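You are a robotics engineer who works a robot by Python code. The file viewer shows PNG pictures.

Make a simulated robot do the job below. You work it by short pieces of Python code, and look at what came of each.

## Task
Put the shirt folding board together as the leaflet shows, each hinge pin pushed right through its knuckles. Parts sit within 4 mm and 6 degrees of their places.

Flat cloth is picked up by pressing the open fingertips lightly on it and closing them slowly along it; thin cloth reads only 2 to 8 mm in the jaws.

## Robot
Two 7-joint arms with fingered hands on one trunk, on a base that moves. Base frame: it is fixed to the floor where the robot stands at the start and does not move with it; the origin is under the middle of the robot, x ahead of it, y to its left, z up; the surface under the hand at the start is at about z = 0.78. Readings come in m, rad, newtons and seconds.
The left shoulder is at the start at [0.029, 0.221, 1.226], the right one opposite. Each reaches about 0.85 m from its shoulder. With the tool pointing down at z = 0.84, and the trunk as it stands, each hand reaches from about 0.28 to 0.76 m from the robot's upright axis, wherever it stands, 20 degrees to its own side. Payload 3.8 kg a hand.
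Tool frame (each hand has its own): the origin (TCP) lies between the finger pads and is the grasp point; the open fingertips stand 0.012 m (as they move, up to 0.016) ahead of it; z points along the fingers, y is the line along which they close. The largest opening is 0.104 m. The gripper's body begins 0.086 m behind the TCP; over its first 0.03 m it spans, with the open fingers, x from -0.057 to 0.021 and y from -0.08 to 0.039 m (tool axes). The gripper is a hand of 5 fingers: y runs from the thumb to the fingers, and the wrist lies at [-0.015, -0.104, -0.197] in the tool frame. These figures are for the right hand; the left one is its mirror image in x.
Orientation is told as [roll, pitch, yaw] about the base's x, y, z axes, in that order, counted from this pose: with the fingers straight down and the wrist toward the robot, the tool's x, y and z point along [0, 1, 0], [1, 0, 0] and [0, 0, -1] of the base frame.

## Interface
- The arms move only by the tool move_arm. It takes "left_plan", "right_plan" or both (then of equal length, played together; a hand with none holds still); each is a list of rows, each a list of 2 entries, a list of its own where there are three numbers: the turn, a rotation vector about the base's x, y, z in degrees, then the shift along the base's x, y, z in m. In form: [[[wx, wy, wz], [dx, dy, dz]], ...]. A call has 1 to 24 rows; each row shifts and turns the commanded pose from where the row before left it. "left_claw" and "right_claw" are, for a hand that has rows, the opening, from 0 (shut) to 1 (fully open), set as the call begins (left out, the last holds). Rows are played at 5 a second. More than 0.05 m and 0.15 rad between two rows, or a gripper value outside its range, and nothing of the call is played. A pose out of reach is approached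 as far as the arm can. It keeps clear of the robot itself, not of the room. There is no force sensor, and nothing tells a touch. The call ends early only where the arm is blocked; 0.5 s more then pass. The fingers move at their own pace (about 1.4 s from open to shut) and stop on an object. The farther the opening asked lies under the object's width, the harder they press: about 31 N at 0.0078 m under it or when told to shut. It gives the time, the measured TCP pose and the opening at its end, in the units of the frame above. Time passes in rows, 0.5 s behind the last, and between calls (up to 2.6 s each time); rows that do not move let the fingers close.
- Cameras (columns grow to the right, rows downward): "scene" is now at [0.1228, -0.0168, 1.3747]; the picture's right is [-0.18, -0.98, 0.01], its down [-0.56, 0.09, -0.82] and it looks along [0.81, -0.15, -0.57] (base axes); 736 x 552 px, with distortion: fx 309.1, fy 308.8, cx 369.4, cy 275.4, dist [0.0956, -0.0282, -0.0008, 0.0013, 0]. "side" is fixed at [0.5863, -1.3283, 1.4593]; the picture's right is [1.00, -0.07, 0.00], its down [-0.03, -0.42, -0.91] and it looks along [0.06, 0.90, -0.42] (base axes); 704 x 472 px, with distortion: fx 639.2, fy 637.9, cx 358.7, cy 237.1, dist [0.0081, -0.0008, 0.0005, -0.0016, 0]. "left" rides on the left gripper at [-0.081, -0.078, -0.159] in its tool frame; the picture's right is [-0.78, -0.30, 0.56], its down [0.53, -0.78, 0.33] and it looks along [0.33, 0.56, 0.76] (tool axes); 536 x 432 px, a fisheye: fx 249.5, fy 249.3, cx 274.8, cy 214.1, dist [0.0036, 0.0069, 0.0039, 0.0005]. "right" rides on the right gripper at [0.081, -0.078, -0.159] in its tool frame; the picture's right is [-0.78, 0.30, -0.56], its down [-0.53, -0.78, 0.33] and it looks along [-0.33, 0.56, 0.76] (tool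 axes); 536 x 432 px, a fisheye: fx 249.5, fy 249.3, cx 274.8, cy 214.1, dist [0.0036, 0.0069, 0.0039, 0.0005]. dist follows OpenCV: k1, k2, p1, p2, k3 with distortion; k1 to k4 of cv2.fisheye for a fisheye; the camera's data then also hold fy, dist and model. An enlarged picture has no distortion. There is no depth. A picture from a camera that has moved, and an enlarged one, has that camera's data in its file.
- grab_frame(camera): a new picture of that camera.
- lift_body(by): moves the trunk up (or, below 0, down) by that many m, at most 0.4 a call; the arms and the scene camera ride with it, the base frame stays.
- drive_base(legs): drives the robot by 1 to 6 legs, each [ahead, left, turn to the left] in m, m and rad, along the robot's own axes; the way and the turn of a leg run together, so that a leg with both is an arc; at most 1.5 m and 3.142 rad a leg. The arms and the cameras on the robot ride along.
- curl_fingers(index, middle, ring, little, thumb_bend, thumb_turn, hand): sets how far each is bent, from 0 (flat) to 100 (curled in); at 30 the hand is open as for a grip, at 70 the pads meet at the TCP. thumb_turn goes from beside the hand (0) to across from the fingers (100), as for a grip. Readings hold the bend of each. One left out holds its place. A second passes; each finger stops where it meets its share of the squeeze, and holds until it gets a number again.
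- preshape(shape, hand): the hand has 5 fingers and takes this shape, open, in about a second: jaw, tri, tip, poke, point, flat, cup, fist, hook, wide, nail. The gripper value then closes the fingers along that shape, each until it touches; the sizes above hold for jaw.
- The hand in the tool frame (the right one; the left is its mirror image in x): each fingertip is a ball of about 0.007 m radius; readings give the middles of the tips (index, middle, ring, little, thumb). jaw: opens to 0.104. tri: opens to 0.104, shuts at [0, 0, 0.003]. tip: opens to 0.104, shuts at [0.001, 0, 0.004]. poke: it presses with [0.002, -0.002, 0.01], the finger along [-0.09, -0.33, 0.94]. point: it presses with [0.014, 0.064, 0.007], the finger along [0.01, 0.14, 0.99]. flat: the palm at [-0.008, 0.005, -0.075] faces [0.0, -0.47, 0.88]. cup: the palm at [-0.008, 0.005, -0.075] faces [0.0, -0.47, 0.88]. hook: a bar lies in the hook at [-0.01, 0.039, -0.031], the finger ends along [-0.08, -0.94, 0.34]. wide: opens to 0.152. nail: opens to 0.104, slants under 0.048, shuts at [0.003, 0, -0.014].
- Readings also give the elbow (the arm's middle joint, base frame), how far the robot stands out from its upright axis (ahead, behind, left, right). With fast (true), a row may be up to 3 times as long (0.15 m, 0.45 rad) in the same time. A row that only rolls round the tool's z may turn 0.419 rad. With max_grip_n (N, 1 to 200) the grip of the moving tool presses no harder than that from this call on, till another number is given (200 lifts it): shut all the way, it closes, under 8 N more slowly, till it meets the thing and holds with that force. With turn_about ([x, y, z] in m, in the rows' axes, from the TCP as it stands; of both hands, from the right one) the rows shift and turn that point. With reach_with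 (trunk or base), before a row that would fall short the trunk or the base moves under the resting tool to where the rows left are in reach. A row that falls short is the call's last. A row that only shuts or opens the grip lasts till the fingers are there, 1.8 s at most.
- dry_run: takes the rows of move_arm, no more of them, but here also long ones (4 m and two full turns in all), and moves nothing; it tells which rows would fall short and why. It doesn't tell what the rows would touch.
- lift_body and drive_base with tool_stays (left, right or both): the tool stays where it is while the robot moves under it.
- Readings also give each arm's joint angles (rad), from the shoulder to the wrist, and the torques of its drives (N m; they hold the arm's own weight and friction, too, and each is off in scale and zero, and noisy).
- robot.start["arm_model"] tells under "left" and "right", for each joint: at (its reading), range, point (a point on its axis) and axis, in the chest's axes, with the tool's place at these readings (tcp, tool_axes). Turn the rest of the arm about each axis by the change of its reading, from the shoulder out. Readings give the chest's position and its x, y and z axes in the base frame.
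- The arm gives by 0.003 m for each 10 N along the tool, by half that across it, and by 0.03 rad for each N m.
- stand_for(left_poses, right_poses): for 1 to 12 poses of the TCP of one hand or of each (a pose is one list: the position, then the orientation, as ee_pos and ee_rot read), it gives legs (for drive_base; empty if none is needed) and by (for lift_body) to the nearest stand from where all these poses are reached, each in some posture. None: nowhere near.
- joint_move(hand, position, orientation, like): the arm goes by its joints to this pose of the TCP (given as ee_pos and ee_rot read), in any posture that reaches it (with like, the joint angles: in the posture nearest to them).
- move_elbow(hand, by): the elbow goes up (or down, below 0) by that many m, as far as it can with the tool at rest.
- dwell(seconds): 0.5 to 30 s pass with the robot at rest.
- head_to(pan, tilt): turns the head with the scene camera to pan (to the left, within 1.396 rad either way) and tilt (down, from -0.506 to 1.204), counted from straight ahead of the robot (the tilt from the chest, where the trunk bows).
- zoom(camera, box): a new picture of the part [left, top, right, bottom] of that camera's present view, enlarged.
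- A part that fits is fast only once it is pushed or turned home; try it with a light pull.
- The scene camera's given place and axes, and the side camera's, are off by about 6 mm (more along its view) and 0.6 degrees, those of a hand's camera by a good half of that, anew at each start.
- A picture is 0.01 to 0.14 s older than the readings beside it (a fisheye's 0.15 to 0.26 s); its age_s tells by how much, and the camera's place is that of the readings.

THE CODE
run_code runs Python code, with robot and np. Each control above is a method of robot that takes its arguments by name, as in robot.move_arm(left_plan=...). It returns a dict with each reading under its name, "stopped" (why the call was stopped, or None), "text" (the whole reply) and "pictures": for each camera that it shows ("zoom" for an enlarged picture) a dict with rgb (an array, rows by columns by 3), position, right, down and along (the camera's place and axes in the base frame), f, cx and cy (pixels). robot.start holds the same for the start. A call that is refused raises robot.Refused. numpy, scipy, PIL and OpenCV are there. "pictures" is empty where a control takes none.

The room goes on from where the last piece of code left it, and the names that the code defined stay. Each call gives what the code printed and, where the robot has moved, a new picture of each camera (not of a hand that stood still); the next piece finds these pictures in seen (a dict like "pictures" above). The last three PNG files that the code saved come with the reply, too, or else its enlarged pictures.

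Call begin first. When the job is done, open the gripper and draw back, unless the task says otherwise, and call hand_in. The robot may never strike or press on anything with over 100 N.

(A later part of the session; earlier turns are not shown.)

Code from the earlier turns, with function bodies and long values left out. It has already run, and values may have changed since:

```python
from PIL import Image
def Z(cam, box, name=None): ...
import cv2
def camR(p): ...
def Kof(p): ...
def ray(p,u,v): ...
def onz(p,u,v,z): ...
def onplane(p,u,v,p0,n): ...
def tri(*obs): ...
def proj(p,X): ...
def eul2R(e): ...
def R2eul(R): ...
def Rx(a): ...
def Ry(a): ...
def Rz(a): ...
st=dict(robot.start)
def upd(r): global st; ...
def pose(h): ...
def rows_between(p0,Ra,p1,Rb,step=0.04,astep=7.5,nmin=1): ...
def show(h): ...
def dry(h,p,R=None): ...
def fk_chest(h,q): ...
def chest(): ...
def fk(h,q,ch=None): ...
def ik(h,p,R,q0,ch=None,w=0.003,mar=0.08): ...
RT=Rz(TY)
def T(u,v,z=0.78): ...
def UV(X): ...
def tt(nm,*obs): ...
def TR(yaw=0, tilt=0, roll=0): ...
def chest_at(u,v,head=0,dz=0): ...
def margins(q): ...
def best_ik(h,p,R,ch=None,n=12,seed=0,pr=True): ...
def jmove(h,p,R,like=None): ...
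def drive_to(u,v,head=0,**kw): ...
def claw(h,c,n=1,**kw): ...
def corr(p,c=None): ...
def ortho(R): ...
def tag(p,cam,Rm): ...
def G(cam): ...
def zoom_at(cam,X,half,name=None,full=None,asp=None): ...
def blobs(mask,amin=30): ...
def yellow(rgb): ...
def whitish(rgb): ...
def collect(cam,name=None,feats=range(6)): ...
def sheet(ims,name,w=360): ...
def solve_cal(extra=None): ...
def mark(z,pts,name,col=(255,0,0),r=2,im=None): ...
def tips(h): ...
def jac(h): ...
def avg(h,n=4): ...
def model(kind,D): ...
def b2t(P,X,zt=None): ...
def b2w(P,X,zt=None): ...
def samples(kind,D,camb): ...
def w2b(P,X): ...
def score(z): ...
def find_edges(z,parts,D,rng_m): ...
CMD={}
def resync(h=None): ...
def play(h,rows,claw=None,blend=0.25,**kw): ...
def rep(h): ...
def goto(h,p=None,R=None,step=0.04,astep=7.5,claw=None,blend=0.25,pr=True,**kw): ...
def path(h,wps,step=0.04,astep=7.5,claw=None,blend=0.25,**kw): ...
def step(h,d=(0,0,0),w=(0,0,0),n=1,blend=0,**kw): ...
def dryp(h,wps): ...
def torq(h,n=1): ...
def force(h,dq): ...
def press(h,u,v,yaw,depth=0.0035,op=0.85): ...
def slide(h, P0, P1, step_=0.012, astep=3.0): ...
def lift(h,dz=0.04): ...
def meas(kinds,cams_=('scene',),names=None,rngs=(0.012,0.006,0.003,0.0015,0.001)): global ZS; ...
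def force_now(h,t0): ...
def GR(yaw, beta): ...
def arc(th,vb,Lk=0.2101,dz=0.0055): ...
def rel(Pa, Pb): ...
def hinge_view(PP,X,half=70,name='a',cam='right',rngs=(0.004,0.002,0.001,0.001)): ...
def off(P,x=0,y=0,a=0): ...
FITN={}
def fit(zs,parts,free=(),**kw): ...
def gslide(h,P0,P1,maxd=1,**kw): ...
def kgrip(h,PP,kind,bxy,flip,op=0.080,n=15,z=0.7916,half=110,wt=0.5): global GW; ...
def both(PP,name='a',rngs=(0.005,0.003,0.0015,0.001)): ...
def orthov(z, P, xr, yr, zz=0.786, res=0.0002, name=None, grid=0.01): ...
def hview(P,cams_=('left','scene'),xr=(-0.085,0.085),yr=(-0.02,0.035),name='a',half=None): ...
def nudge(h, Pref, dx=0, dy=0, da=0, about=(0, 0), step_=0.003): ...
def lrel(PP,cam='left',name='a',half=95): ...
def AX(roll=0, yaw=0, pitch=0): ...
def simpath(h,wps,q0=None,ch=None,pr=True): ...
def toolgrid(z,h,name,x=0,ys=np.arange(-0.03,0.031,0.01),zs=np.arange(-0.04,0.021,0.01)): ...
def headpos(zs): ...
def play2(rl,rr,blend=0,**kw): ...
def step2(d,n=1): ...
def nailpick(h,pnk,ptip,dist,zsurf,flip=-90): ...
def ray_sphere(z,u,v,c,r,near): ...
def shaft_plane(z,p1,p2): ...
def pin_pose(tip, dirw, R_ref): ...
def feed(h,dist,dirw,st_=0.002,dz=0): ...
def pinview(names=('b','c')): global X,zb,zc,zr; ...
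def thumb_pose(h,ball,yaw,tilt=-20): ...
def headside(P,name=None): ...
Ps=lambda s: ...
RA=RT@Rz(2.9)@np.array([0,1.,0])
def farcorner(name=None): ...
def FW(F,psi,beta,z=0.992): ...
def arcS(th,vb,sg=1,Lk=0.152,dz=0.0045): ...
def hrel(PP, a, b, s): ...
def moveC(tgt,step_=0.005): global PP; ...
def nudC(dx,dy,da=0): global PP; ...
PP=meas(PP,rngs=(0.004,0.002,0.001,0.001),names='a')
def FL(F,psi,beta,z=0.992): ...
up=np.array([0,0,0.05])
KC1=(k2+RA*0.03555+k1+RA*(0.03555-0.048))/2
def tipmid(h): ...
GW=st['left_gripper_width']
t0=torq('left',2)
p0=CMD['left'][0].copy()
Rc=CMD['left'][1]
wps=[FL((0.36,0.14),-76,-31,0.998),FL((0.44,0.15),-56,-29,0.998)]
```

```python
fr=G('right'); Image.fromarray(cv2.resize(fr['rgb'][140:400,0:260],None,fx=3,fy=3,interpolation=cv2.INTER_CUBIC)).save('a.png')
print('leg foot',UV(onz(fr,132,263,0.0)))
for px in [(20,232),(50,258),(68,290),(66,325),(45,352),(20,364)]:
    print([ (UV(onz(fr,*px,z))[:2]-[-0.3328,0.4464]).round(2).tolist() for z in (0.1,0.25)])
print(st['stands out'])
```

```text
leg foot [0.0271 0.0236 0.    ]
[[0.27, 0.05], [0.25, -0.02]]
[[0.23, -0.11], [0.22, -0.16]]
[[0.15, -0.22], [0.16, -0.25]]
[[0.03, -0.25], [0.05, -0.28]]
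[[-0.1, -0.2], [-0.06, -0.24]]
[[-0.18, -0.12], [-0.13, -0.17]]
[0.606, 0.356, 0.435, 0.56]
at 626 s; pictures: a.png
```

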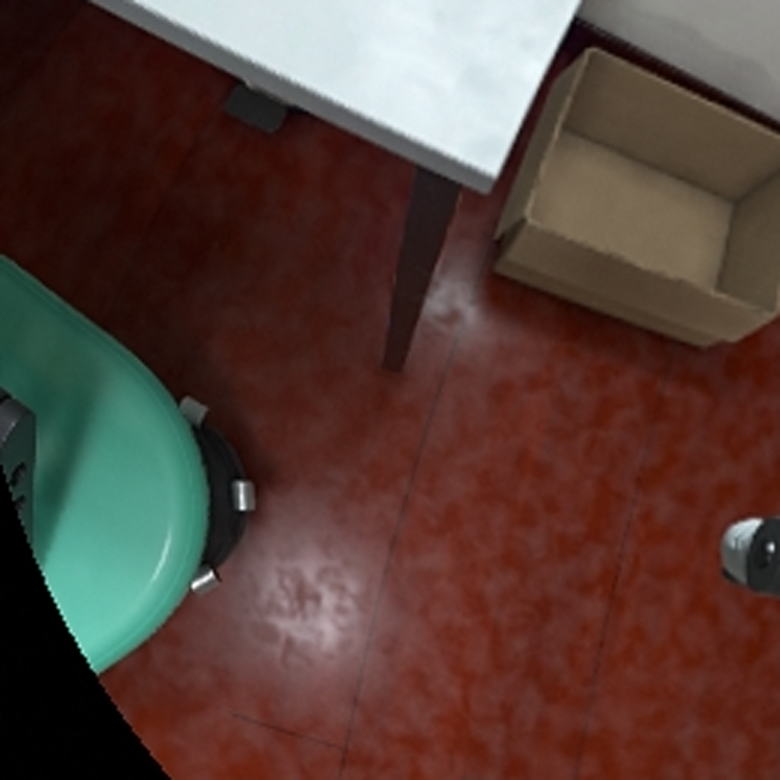

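```python
pb=pose('left')
r=drive_to(-0.35,0.10,-8.06,tool_stays='left'); print(r['text'][:400]); resync(); rep('left'); rep('right')
print(((pose('left')[0]-pb[0])@RT*1000).round(1), st['left_joint angles'])
upd(robot.head_to(pan=0.25,tilt=0.8)); resync()
```

```text
base at [-0.3521  0.0943] head -8.064705602202297
t: 633.9
left_ee_pos: [0.6289, -0.1203, 0.9978]
left_ee_rot: [0.504, -0.001, -1.113]
left_gripper_width: 0.06
left_shape: tip
left_bend: [46.0, 100.0, 100.0, 100.0, 47.0, 100.0]
left_fingertips: [[-0.0013, 0.0375, 0.0042], [0.0077, -0.0026, -0.059], [0.0253, -0.0045, -0.0649], [0.0364, -0.0056, -0.0716], [-0.0017, -0.0405, 0.0031]]
left_joint angles: [-0.627, 1.646, 0.67, 1.81, 1.588, -0.703, -0.7
left at [0.2374 0.4433 0.9978] off mm [0. 0. 0.] deg [0. 0. 0.] w 0.06 elb [-0.2   0.59  1.2 ]
right at [-0.1061 -0.439   0.9531] off mm [0. 0. 0.] deg [0. 0. 0.] w 0.0808 elb [-0.38 -0.32  1.4 ]
[-1.7 -4.8  0.3] [-0.627, 1.646, 0.67, 1.81, 1.588, -0.703, -0.709]
at 635 s; pictures: scene, right, left, side
```

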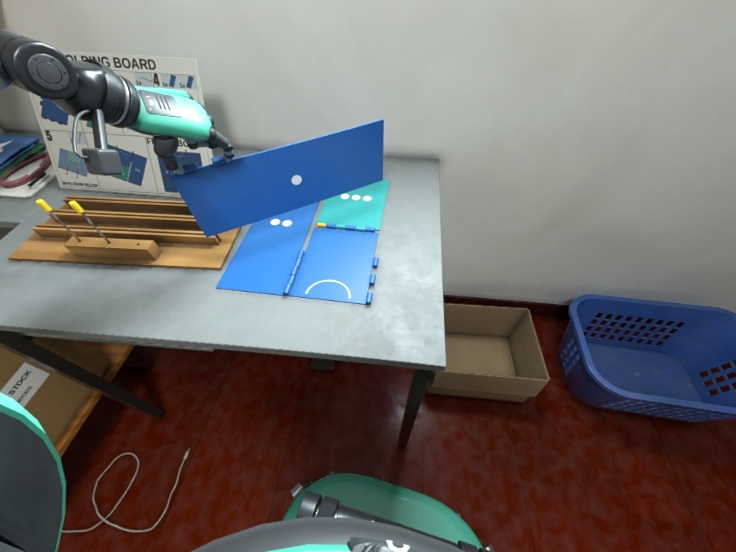

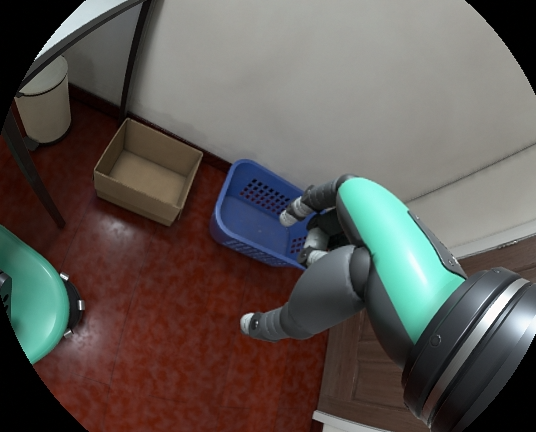

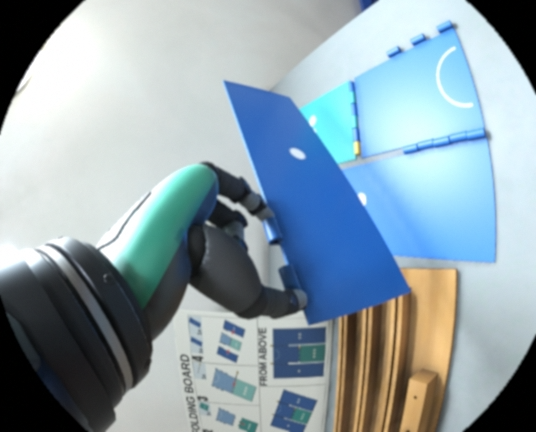

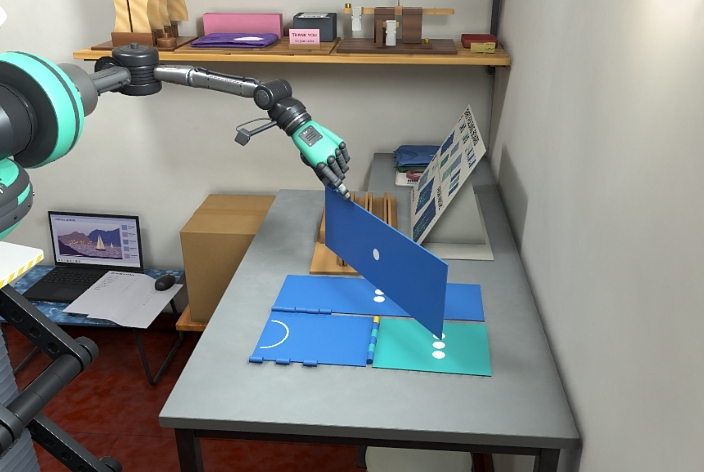

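```python
fs=G('scene'); ze=tag(Z('scene',[330,140,520,380],'a'),'scene',fs['Rm'])
print(UV(onz(fs,439,160,0.78)).round(4),UV(onz(fs,446,365,0.78)).round(4))
wps=[FL((0.51,0.14),-30,-18,0.995),FL((0.535,0.075),-2,-4,0.975)]
lay=[(T(0.174,0.075,0.935),GR(-2,0)),(T(0.174,0.15,0.87),GR(-2,0)),(T(0.174,0.125,0.85),GR(-2,0)),(T(0.174,0.125,0.793),GR(-2,0))]
dryp('left',wps+lay); simpath('left',wps+lay)
```

```text
[0.6441 0.0008 0.78  ] [0.0049 0.0035 0.78  ]
left hand would fall short: row 2, 3, 5, 6 (row 2: joint 1, 2 at its end (1 is at the shoulder); short by 0.012 m and 0.035 rad; another posture of the arm reaches the last pose; with reach_with the robot looks for a place from which the rows are in reach)
[-0.72  1.92  0.74  2.08  1.14 -0.89  0.51] err 0.000 0.004 elb [-0.14  0.56  1.25] wrist [0.08 0.33 1.19]
[-1.12  2.54  1.16  1.94  1.08 -1.21  1.54] err 0.011 0.054 elb [-0.02  0.42  1.26] wrist [0.07 0.11 1.17]
[-1.12  2.54  1.05  1.96  1.   -1.05  1.67] err 0.018 0.079 elb [-0.02  0.42  1.26] wrist [0.07 0.13 1.14]
[-1.12  2.53  0.82  1.96  0.86 -0.95  1.78] err 0.000 0.001 elb [-0.02  0.43  1.25] wrist [0.07 0.17 1.07]
[-1.12  2.54  0.78  1.96  0.81 -0.86  1.84] err 0.019 0.069 elb [-0.02  0.42  1.25] wrist [0.07 0.17 1.06]
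[-1.12  2.54  0.64  1.95  0.65 -0.71  1.99] err 0.047 0.133 elb [-0.02  0.43  1.25] wrist [0.06 0.2  1.02]
at 635 s; pictures: scene, side, a.png
```

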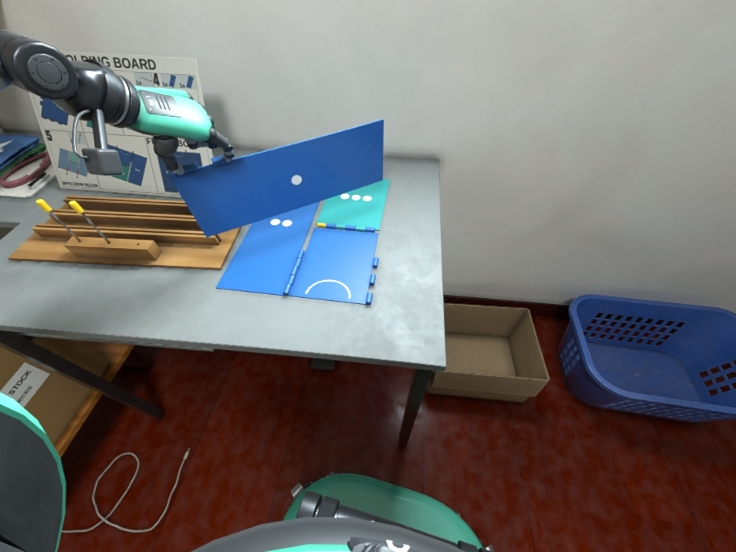

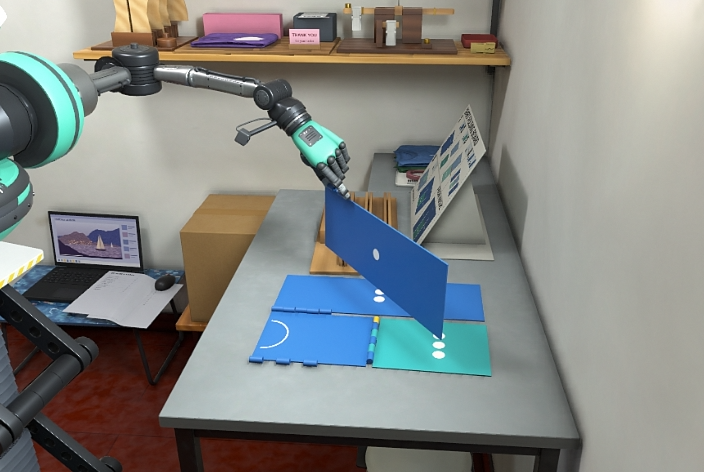

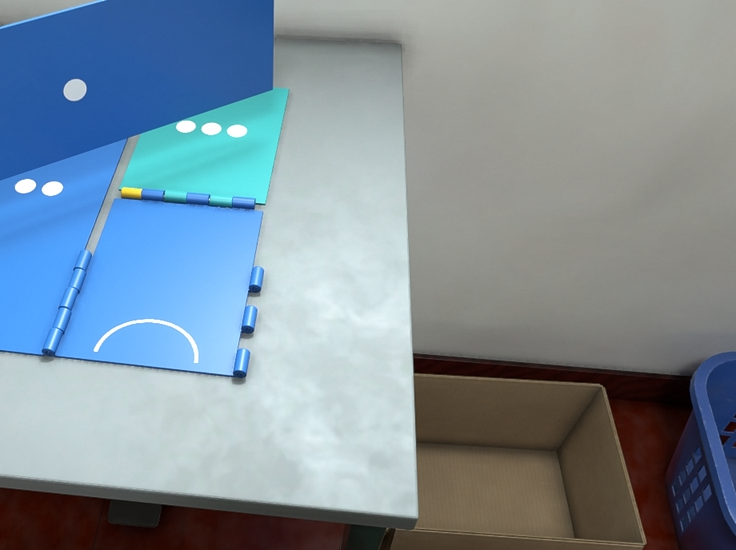

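```python
print(st['chest position'],UV(st['chest position']))
for (bu,bv,hd) in [(-0.35,-0.03,-8),(-0.35,-0.08,-8),(-0.35,-0.03,-16)]:
    ch=chest_at(bu,bv,hd,-0.04); print('base',bu,bv,hd)
    q=np.array(st['left_joint angles']); p,R=pose('left')
    for s in (0.25,0.5,0.75,1):
        q,e,a=ik('left',p,R,q,chest_at(-0.352+(bu+0.352)*s,0.094+(bv-0.094)*s,-8+(hd+8)*s,-0.04),w=0.01,mar=0.03)
    simpath('left',[(p,R)]+wps+lay,q,ch)
```

```text
[-0.0021, -0.3809, 1.189] [-0.3502  0.0959  1.189 ]
base -0.35 -0.03 -8
[-0.65  1.59  0.68  1.46  1.95 -0.8  -1.25] err 0.000 0.000 elb [-0.22  0.47  1.19] wrist [0.11 0.48 1.18]
[-0.65  1.61  0.7   1.92  1.29 -0.9  -0.01] err 0.000 0.004 elb [-0.22  0.47  1.2 ] wrist [0.08 0.33 1.19]
[-0.95  2.28  0.9   2.04  1.1  -1.08  1.39] err 0.000 0.002 elb [-0.08  0.36  1.28] wrist [0.07 0.09 1.17]
[-1.05  2.29  0.88  2.03  0.99 -0.99  1.51] err 0.000 0.000 elb [-0.07  0.36  1.26] wrist [0.07 0.09 1.13]
[-1.12  2.11  0.76  2.01  0.79 -0.84  1.47] err 0.000 0.001 elb [-0.1   0.4   1.23] wrist [0.07 0.17 1.07]
[-1.12  2.26  0.68  1.98  0.74 -0.8   1.65] err 0.000 0.001 elb [-0.07  0.37  1.24] wrist [0.07 0.14 1.05]
[-1.12  2.51  0.44  1.88  0.56 -0.64  2.05] err 0.001 0.002 elb [-0.04  0.31  1.25] wrist [0.07 0.14 0.99]
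base -0.35 -0.08 -8
[-0.69  1.63  0.68  1.28  2.12 -0.84 -1.46] err 0.000 0.000 elb [-0.21  0.42  1.2 ] wrist [0.11 0.48 1.18]
[-0.67  1.52  0.76  1.83  1.36 -0.92 -0.21] err 0.000 0.004 elb [-0.23  0.42  1.18] wrist [0.08 0.33 1.19]
[-0.91  2.1   0.86  2.08  1.07 -1.06  1.27] err 0.000 0.002 elb [-0.11  0.35  1.26] wrist [0.07 0.09 1.17]
[-1.01  2.12  0.84  2.07  0.97 -0.96  1.38] err 0.000 0.000 elb [-0.1   0.35  1.25] wrist [0.07 0.09 1.13]
[-1.09  1.95  0.74  2.01  0.81 -0.79  1.3 ] err 0.000 0.001 elb [-0.13  0.38  1.22] wrist [0.07 0.17 1.07]
[-1.12  2.07  0.69  1.99  0.73 -0.77  1.47] err 0.000 0.001 elb [-0.11  0.36  1.22] wrist [0.07 0.14 1.05]
[-1.12  2.31  0.45  1.89  0.52 -0.61  1.87] err 0.001 0.002 elb [-0.06  0.31  1.24] wrist [0.07 0.14 0.99]
base -0.35 -0.03 -16
[-0.6   1.25  0.9   1.55  1.64 -1.04 -1.2 ] err 0.000 0.000 elb [-0.21  0.46  1.12] wrist [0.11 0.48 1.18]
[-0.64  1.26  0.86  2.02  1.16 -1.12 -0.11] err 0.000 0.003 elb [-0.21  0.46  1.12] wrist [0.08 0.33 1.19]
[-0.9   2.03  0.86  2.17  1.03 -1.18  1.39] err 0.000 0.002 elb [-0.07  0.38  1.26] wrist [0.07 0.09 1.17]
[-1.    2.04  0.83  2.15  0.92 -1.08  1.5 ] err 0.000 0.000 elb [-0.06  0.38  1.24] wrist [0.07 0.09 1.13]
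[-1.07  1.83  0.71  2.13  0.72 -0.92  1.42] err 0.000 0.001 elb [-0.1   0.42  1.21] wrist [0.07 0.17 1.07]
[-1.12  1.96  0.69  2.09  0.66 -0.9   1.58] err 0.000 0.001 elb [-0.07  0.39  1.21] wrist [0.07 0.14 1.05]
[-1.12  2.19  0.46  1.99  0.5  -0.76  1.92] err 0.000 0.002 elb [-0.03  0.35  1.23] wrist [0.07 0.14 0.99]
at 635 s; pictures: none, as the robot has not moved
```

```python
goto('right',T(-0.06,-0.30,1.0),CMD['right'][1])
pb=pose('left')
r=drive_to(-0.355,-0.04,-16,tool_stays='left'); resync(); rep('left'); rep('right')
print(((pose('left')[0]-pb[0])@RT*1000).round(1), st['left_joint angles'])
upd(robot.head_to(pan=0.45,tilt=0.8)); resync()
dryp('left',wps+lay)
```

```text
!! ['right hand out of reach, approached as far as the arm can: row 3 (row 3: joint 2, 7 at its end (1 is at the shoulder); short by 0.031 m and 0.017 rad)'] None
Traceback (most recent call last):
  File "code137", line 1, in <module>
    goto('right',T(-0.06,-0.30,1.0),CMD['right'][1])
    ~~~~^^^^^^^^^^^^^^^^^^^^^^^^^^^^^^^^^^^^^^^^^^^^
  File "code26", line 27, in goto
    r=play(h,rows_between(p0,Ra,p,R,step,astep),claw,blend,**kw)
  File "code26", line 17, in play
    print('!!',bad,r.get('stopped')); resync(h); raise RuntimeError('move ended short')
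                                                 ^^^^^^^^^^^^^^^^^^^^^^^^^^^^^^^^^^^^^^
RuntimeError: move ended short
at 637 s; pictures: scene, right, side
```

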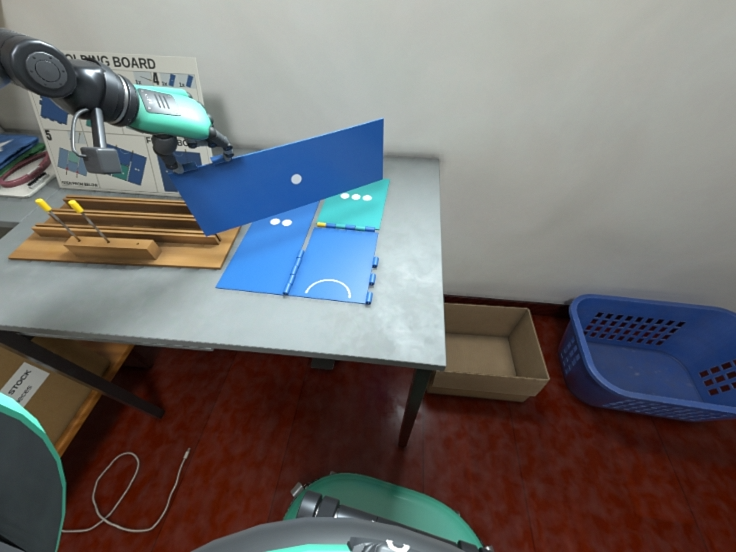

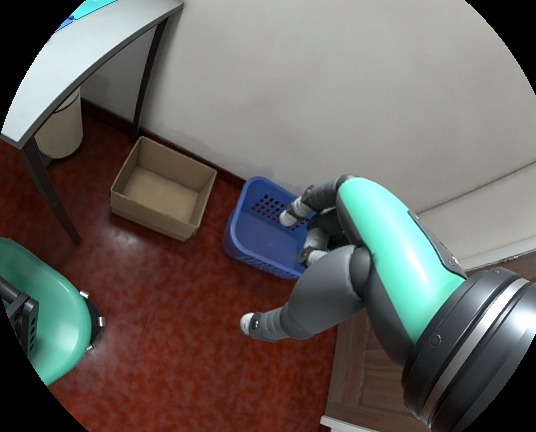

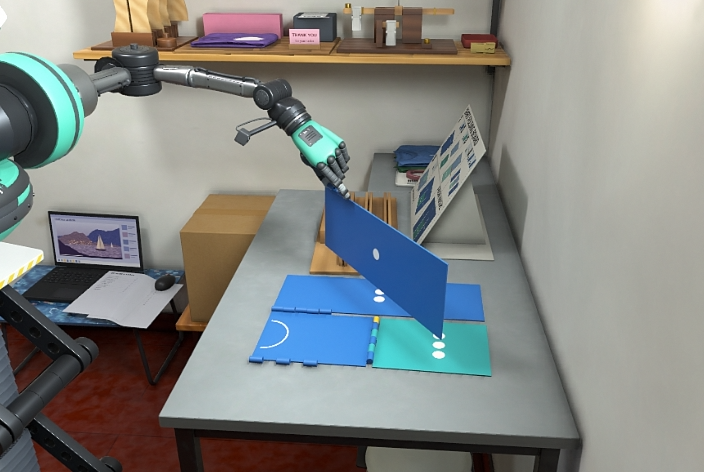

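```python
pR=T(0.04,-0.33,0.97); RR=TR(0)
qs=best_ik('right',pR,RR,n=8)
q=min(qs,key=lambda q:np.linalg.norm(q-np.array([0.5,0.6,-0.5,1.9,0.4,-1.4,0.5])))
jmove('right',pR,RR,like=q); resync(); rep('right'); print(st['right_joint angles'])
pb=pose('left')
r=drive_to(-0.355,-0.04,-16,tool_stays='left'); resync(); rep('left'); rep('right')
print(((pose('left')[0]-pb[0])@RT*1000).round(1), st['left_joint angles'])
upd(robot.head_to(pan=0.45,tilt=0.8)); resync()
dryp('left',wps+lay)
```

```text
[ 0.04  0.94  0.33  2.14  1.   -1.44  0.16] m 0.37 elb [-0.36 -0.37  1.02]
   [ 0.04  0.93  0.33  2.14  1.   -1.45  0.16] m 0.37 elb [-0.36 -0.37  1.02]
   [ 0.22  0.58  0.38  2.14  0.76 -1.71 -0.06] m 0.29 elb [-0.31 -0.3   0.95]
   [-0.21  1.23  0.42  2.14 -1.98  1.19 -2.84] m 0.16 elb [-0.38 -0.41  1.1 ]
right pos [ 0.3239 -0.8582  0.9702] rot [ 0.1 -0.1 -8. ] w 0.0808 q [0.101, 0.819, 0.342, 2.136, 0.934, -1.534, 0.086] elb [-0.0576, -0.8226, 0.9927]
right at [ 0.0401 -0.3303  0.9702] off mm [0. 0. 0.] deg [0. 0. 0.] w 0.0808 elb [-0.34 -0.35  0.99]
[0.101, 0.819, 0.342, 2.136, 0.934, -1.534, 0.086]
base at [-0.3511 -0.0392] head -15.627748497929163
left at [0.2371 0.4429 0.9982] off mm [0. 0. 0.] deg [0. 0. 0.] w 0.0603 elb [-0.21  0.44  1.11]
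right at [-0.0245 -0.515   0.969 ] off mm [0. 0. 0.] deg [0. 0. 0.] w 0.0808 elb [-0.41 -0.48  0.99]
[ 0.1 -0.9  0.5] [-0.513, 1.218, 0.906, 1.543, 1.62, -1.091, -1.227]
every row is in reach
at 647 s; pictures: scene, right, side
```

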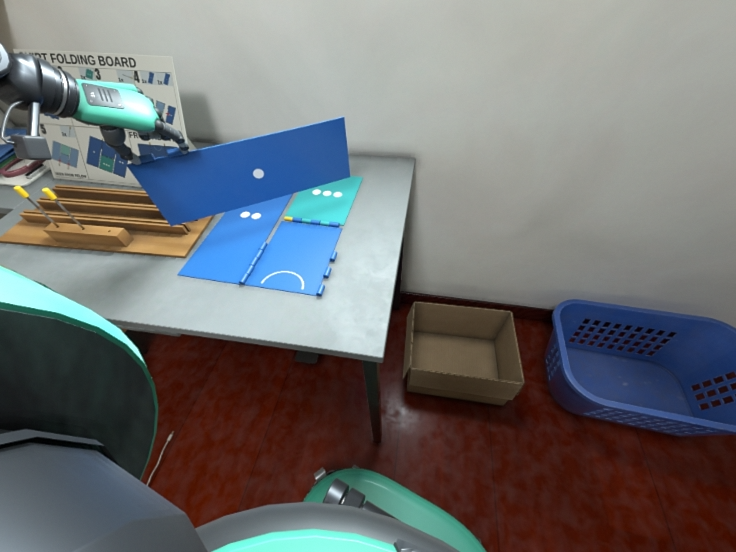

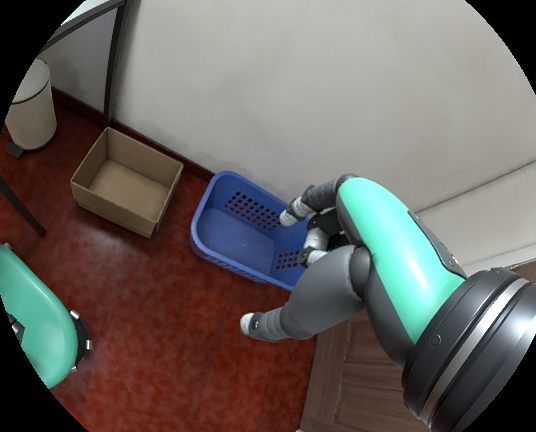

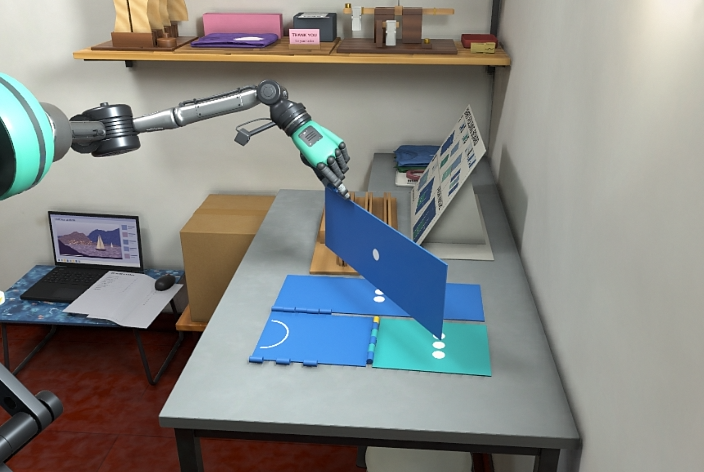

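```python
wps=[FL((0.51,0.14),-30,-18,0.995),FL((0.534,0.082),-2,-2,0.975)]
path('left',wps,step=0.015,astep=2.5,blend=0); print(st['left_gripper_width'],st['left_joint angles']); upd(robot.dwell(seconds=0.5))
zd=zoom_at('side',T(0.33,0.08,0.88),140,'a'); zb=zoom_at('scene',T(0.30,0.08,0.87),120,'b'); zl=zoom_at('left',pose('left')[0],70,'c')
print(np.array(st['left_fingertips'])[[0,4]].ravel())
```

```text
left at [0.1731 0.0945 0.9728] off mm [-1.2 -0.1 -2.2] deg [ 0.   0.2 -0.1] w 0.0596 elb [-0.08  0.39  1.25]
0.0596 [-0.712, 1.953, 0.71, 2.22, 1.033, -1.126, 1.365]
[-0.0013  0.0375  0.0042 -0.0009 -0.0407  0.0033]
at 654 s; pictures: scene, left, side, a.png, b.png, c.png
```

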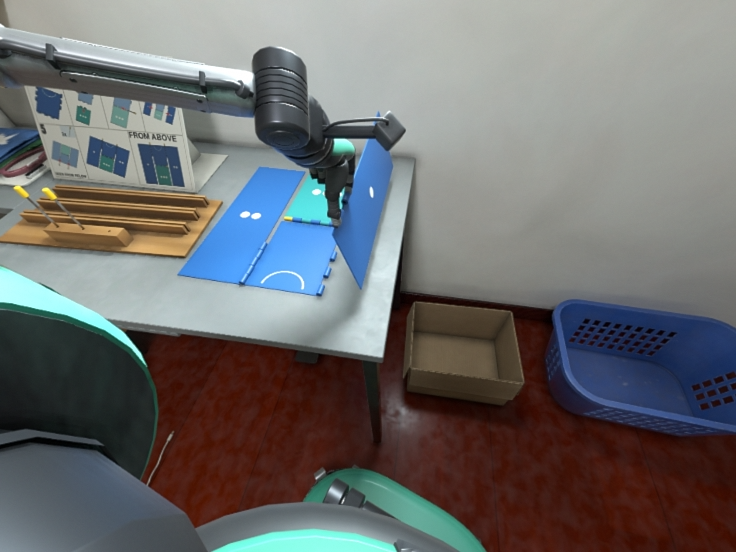

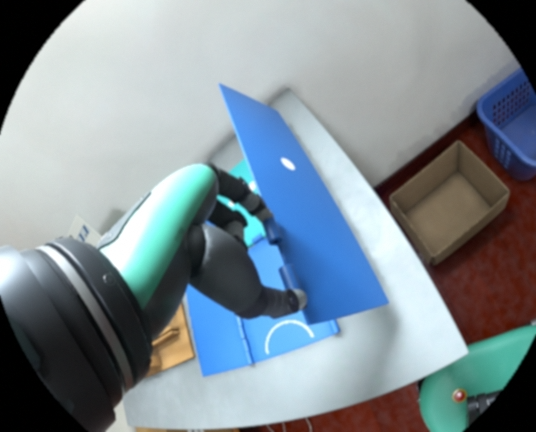

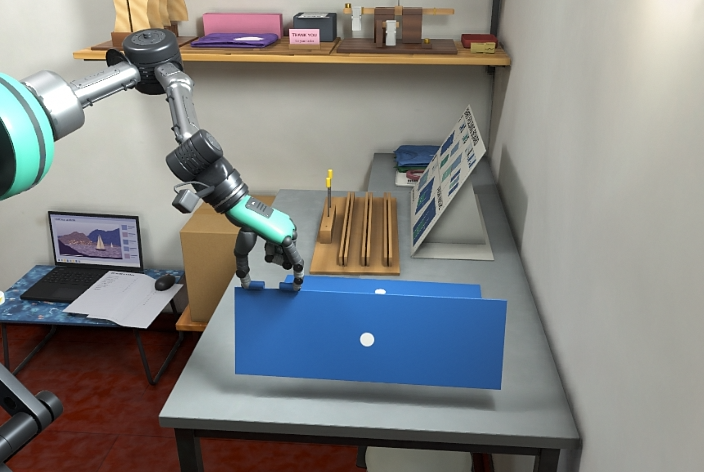

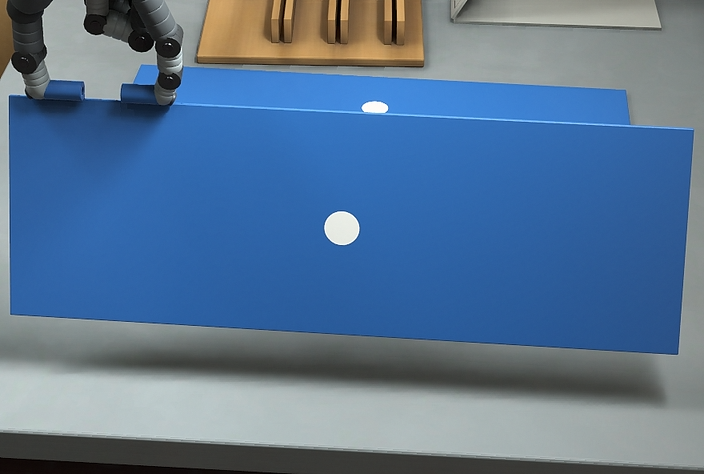

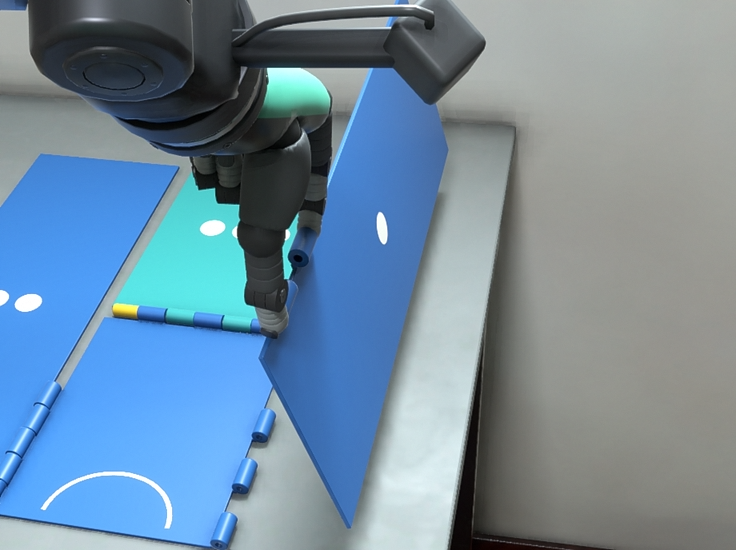

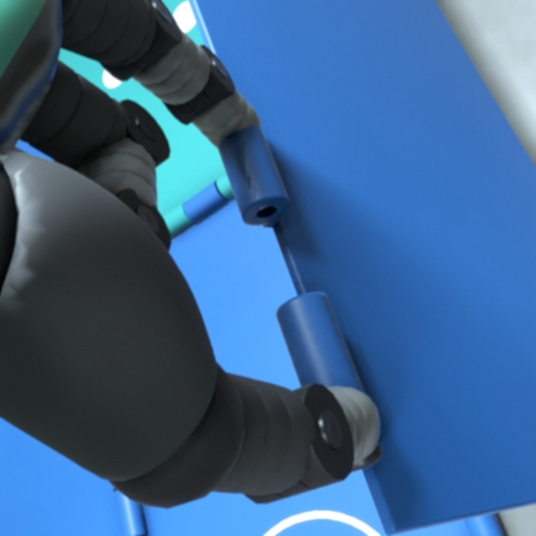

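```python
c1=tt('nb',(zd,11,314),(zb,349,528)); c2=tt('nt',(zd,9,96),(zb,262,359)); c4=tt('fb',(zd,678,354),(zb,448,151))
d=c2-c1; print('tilt',np.degrees(np.arctan2((d@RT)[1],d[2])))
e=(c4-c1)@RT; print('yaw',np.degrees(np.arctan2(e[1],e[0])),'droop',np.degrees(np.arctan2(e[2],e[0])))
print(b2t(PP['C'],[[-0.08485,0.1503,0],[-0.08485,0.2101,0]]))
```

```text
nb [0.1138 0.0614 0.8212] [0.0001, 0.0001]
nt [0.1139 0.0982 0.9598] [0.0004, 0.0004]
fb [0.5341 0.0544 0.8207] [0.0009, 0.0009]
tilt 14.862230599852879
yaw -0.9488834472206605 droop -0.06338189168467197
[[0.174  0.149  0.78  ]
 [0.1142 0.151  0.78  ]]
at 654 s; pictures: none, as the robot has not moved
```

```python
vb=0.030; RL=GR(-2.6,0); Lk=0.1505
aL=lambda t:T(0.174,*arcS(t,vb,-1,Lk,0.0050))
print(UV(aL(15)))
goto('left',aL(15)+[0,0,0.012],RL,step=0.01,blend=0)
goto('left',aL(15),RL,step=0.004,blend=0,max_grip_n=20)
path('left',[(aL(t),RL) for t in np.arange(18,61,3)],step=0.01,blend=0)
upd(robot.dwell(seconds=0.5)); print(st['left_joint angles'])
zd=zoom_at('side',T(0.33,0.08,0.82),150,'a'); zb=zoom_at('scene',T(0.30,0.08,0.82),110,'b'); zoom_at('left',pose('left')[0],70,'c')
```

```text
[0.174  0.0632 0.9319]
left at [0.1742 0.0644 0.941 ] off mm [ 0.2  1.3 -2.9] deg [ 0.   0.2 -0.1] w 0.0596 elb [-0.06  0.37  1.26]
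left at [0.1739 0.0655 0.9319] off mm [-0.1  2.4 -0. ] deg [ 0.1 -0.1  0. ] w 0.0618 elb [-0.05  0.36  1.25]
left at [0.1742 0.1579 0.865 ] off mm [ 0.2  0.5 -0.4] deg [ 0.3 -0.1  0.2] w 0.0613 elb [-0.11  0.41  1.21]
[-0.918, 1.773, 0.571, 2.142, 0.695, -0.883, 1.382]
at 661 s; pictures: scene, left, side, a.png, b.png, c.png
```

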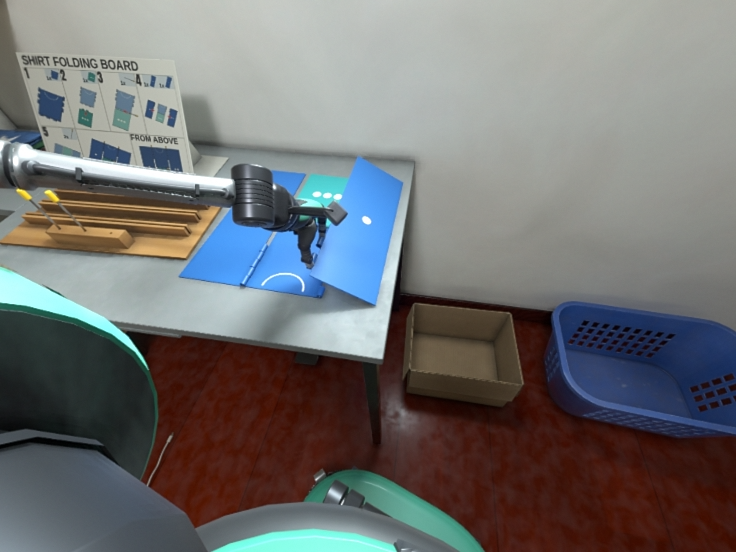

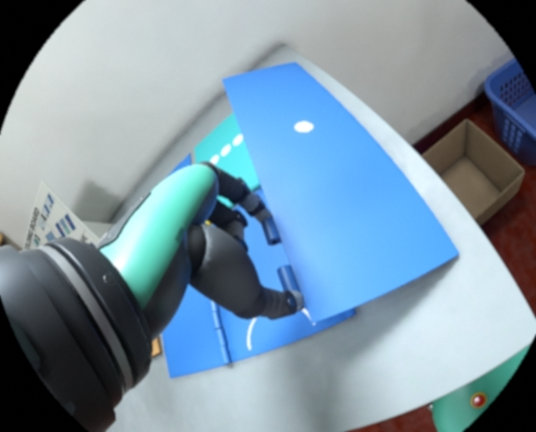

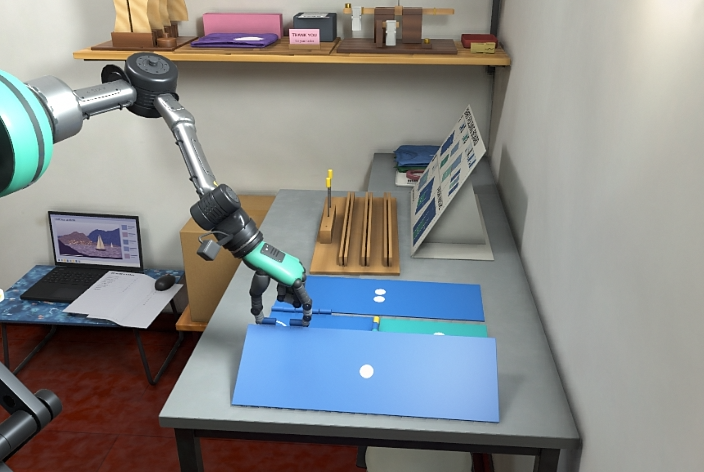

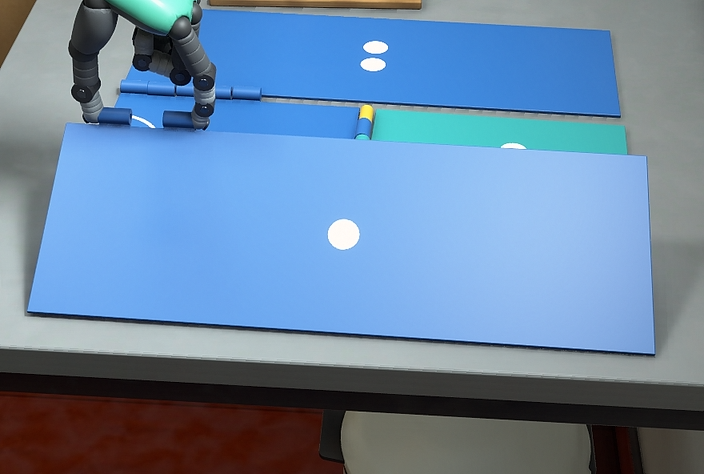

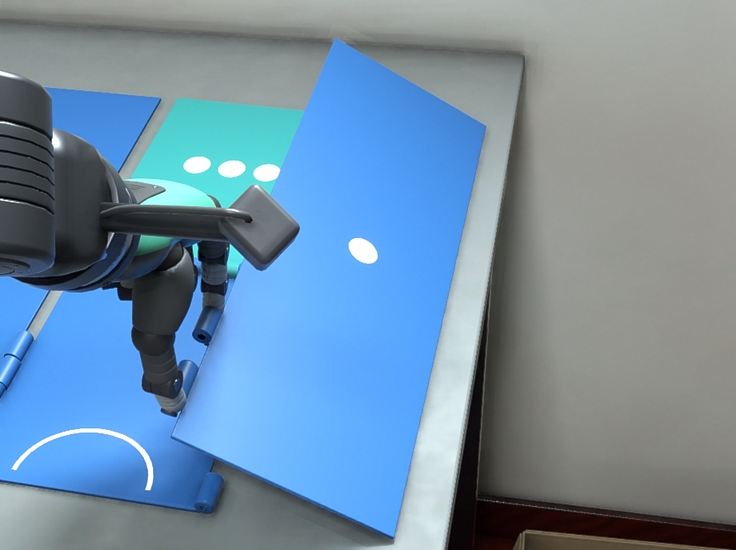

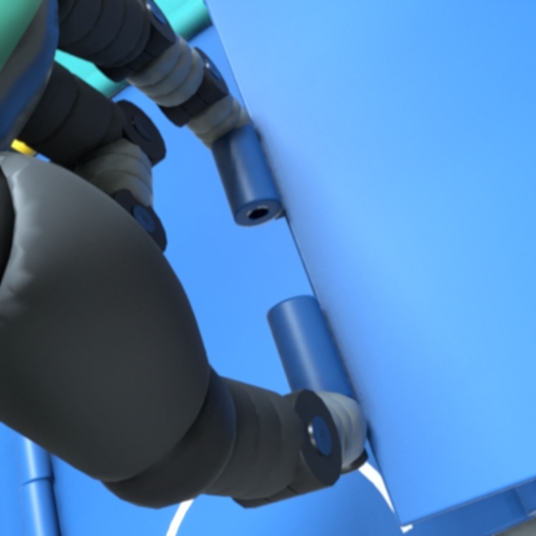

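```python
path('left',[(T(0.174,0.160,0.84),RL),(T(0.174,0.155,0.825),RL),(T(0.174,0.140,0.82),RL),(T(0.174,0.125,0.815),RL),(T(0.174,0.125,0.806),RL)],step=0.004,blend=0)
upd(robot.dwell(seconds=0.5)); print(st['left_joint angles'])
zd=zoom_at('side',T(0.33,0.08,0.80),150,'a'); zb=zoom_at('scene',T(0.30,0.08,0.80),110,'b'); zoom_at('left',pose('left')[0],70,'c')
```

```text
left at [0.1741 0.1265 0.8031] off mm [ 0.1  1.5 -2.9] deg [0.1 0.1 0. ] w 0.0616 elb [-0.04  0.35  1.24]
[-1.019, 2.143, 0.412, 2.035, 0.49, -0.75, 1.883]
at 667 s; pictures: scene, left, side, a.png, b.png, c.png
```

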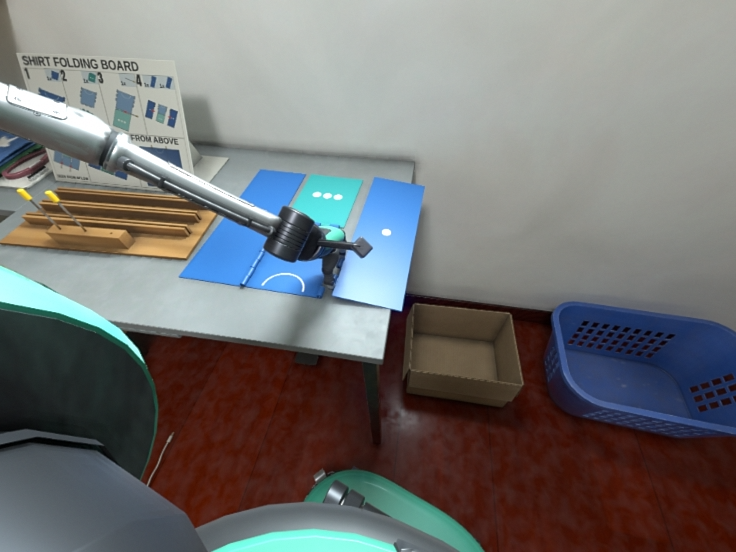

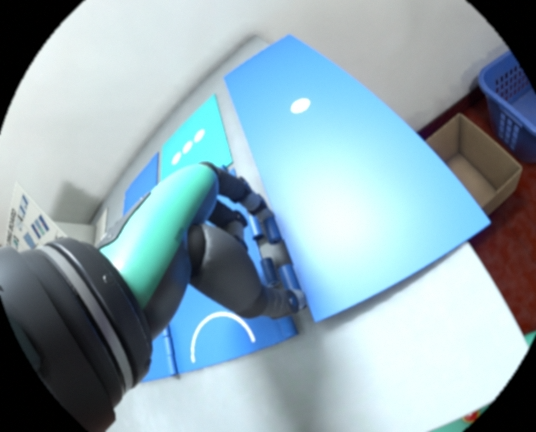

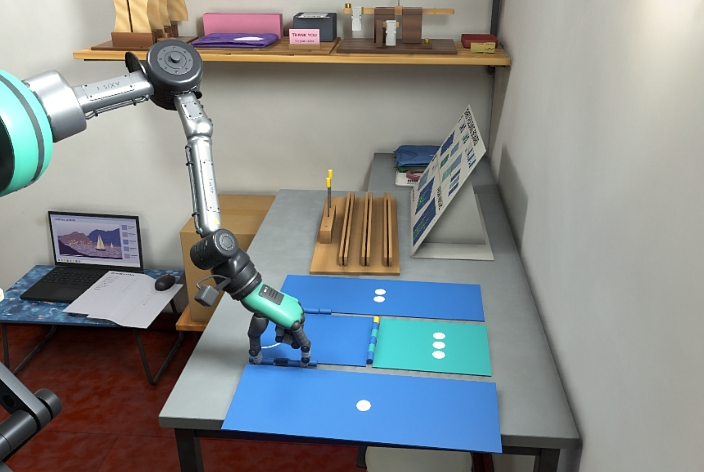

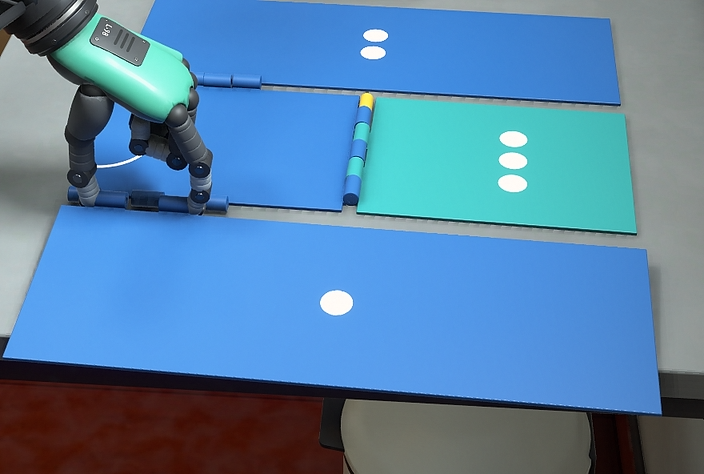

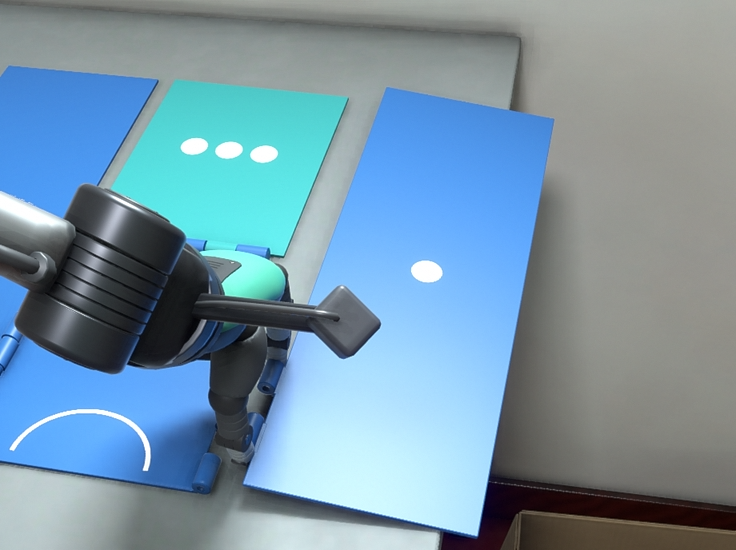

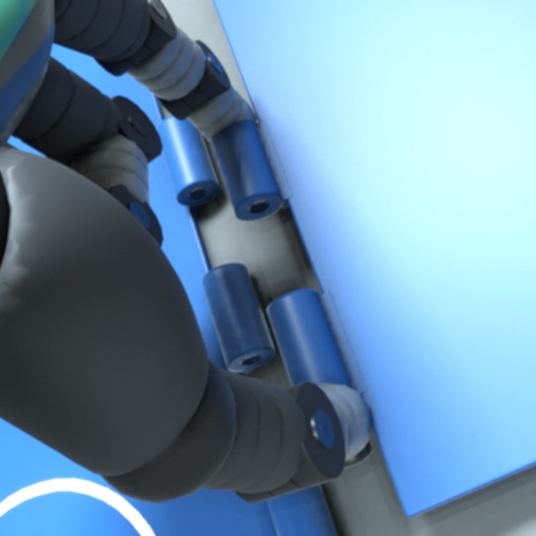

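```python
t0=torq('left',2)
for i in range(6):
    zc_=pose('left')[0][2]
    if zc_<0.7935: break
    step('left',(0,0,-min(0.003,max(0.0012,zc_-0.7930)))); f=force_now('left',t0); print(UV(pose('left')[0]).round(4),f)
    if f[2]>4: break
upd(robot.dwell(seconds=0.5))
PP['L']=off(PP['C'],-0.023,0,-1)
PP=meas(PP,cams_=('scene',),rngs=(0.008,0.004,0.002,0.001,0.001),names='a'); print(FITN); hrel(PP,'C','L',-1); hrel(PP,'C','R',1)
P3=meas(PP,cams_=('side',),rngs=(0.004,0.002,0.001,0.001),names='b'); hrel(P3,'C','L',-1)
```

```text
[0.1734 0.1269 0.8006] [-1.7  0.9  2. ]
[0.1744 0.1252 0.7977] [-0.1 -0.7 -0.5]
[0.1733 0.1269 0.7947] [ 1.5 -1.6 -2.6]
[0.1736 0.1269 0.794 ] [-3.1  1.5  3.6]
[0.1738 0.1269 0.7937] [-2.5  0.7  2.5]
[0.1733 0.1268 0.7915] [-3.2  0.9  4.9]
{'C': [0.3257, 0.2295, -181.9017], 'F': [0.3272, 0.2287, -182.7756], 'R': [0.326, 0.2286, -181.6747], 'L': [0.3273, 0.206, -182.0719]} {} n [[75, 134, 166, 372]] med 0.21
{'C': 75, 'F': 134, 'R': 166, 'L': 372}
  L in C: dx neck -22.90 dx inner -23.18 dy -2.19 da -0.17
  R in C: dx neck -1.71 dx inner -1.33 dy -0.08 da 0.23
{'C': [0.3264, 0.229, -181.7844], 'F': [0.3275, 0.2288, -182.6647], 'R': [0.3276, 0.2279, -181.525], 'L': [0.3286, 0.206, -182.1789]} {} n [[123, 162, 235, 305]] med 0.25
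  L in C: dx neck -21.60 dx inner -22.26 dy -2.29 da -0.39
at 671 s; pictures: scene, left, side, a.png, b.png
```

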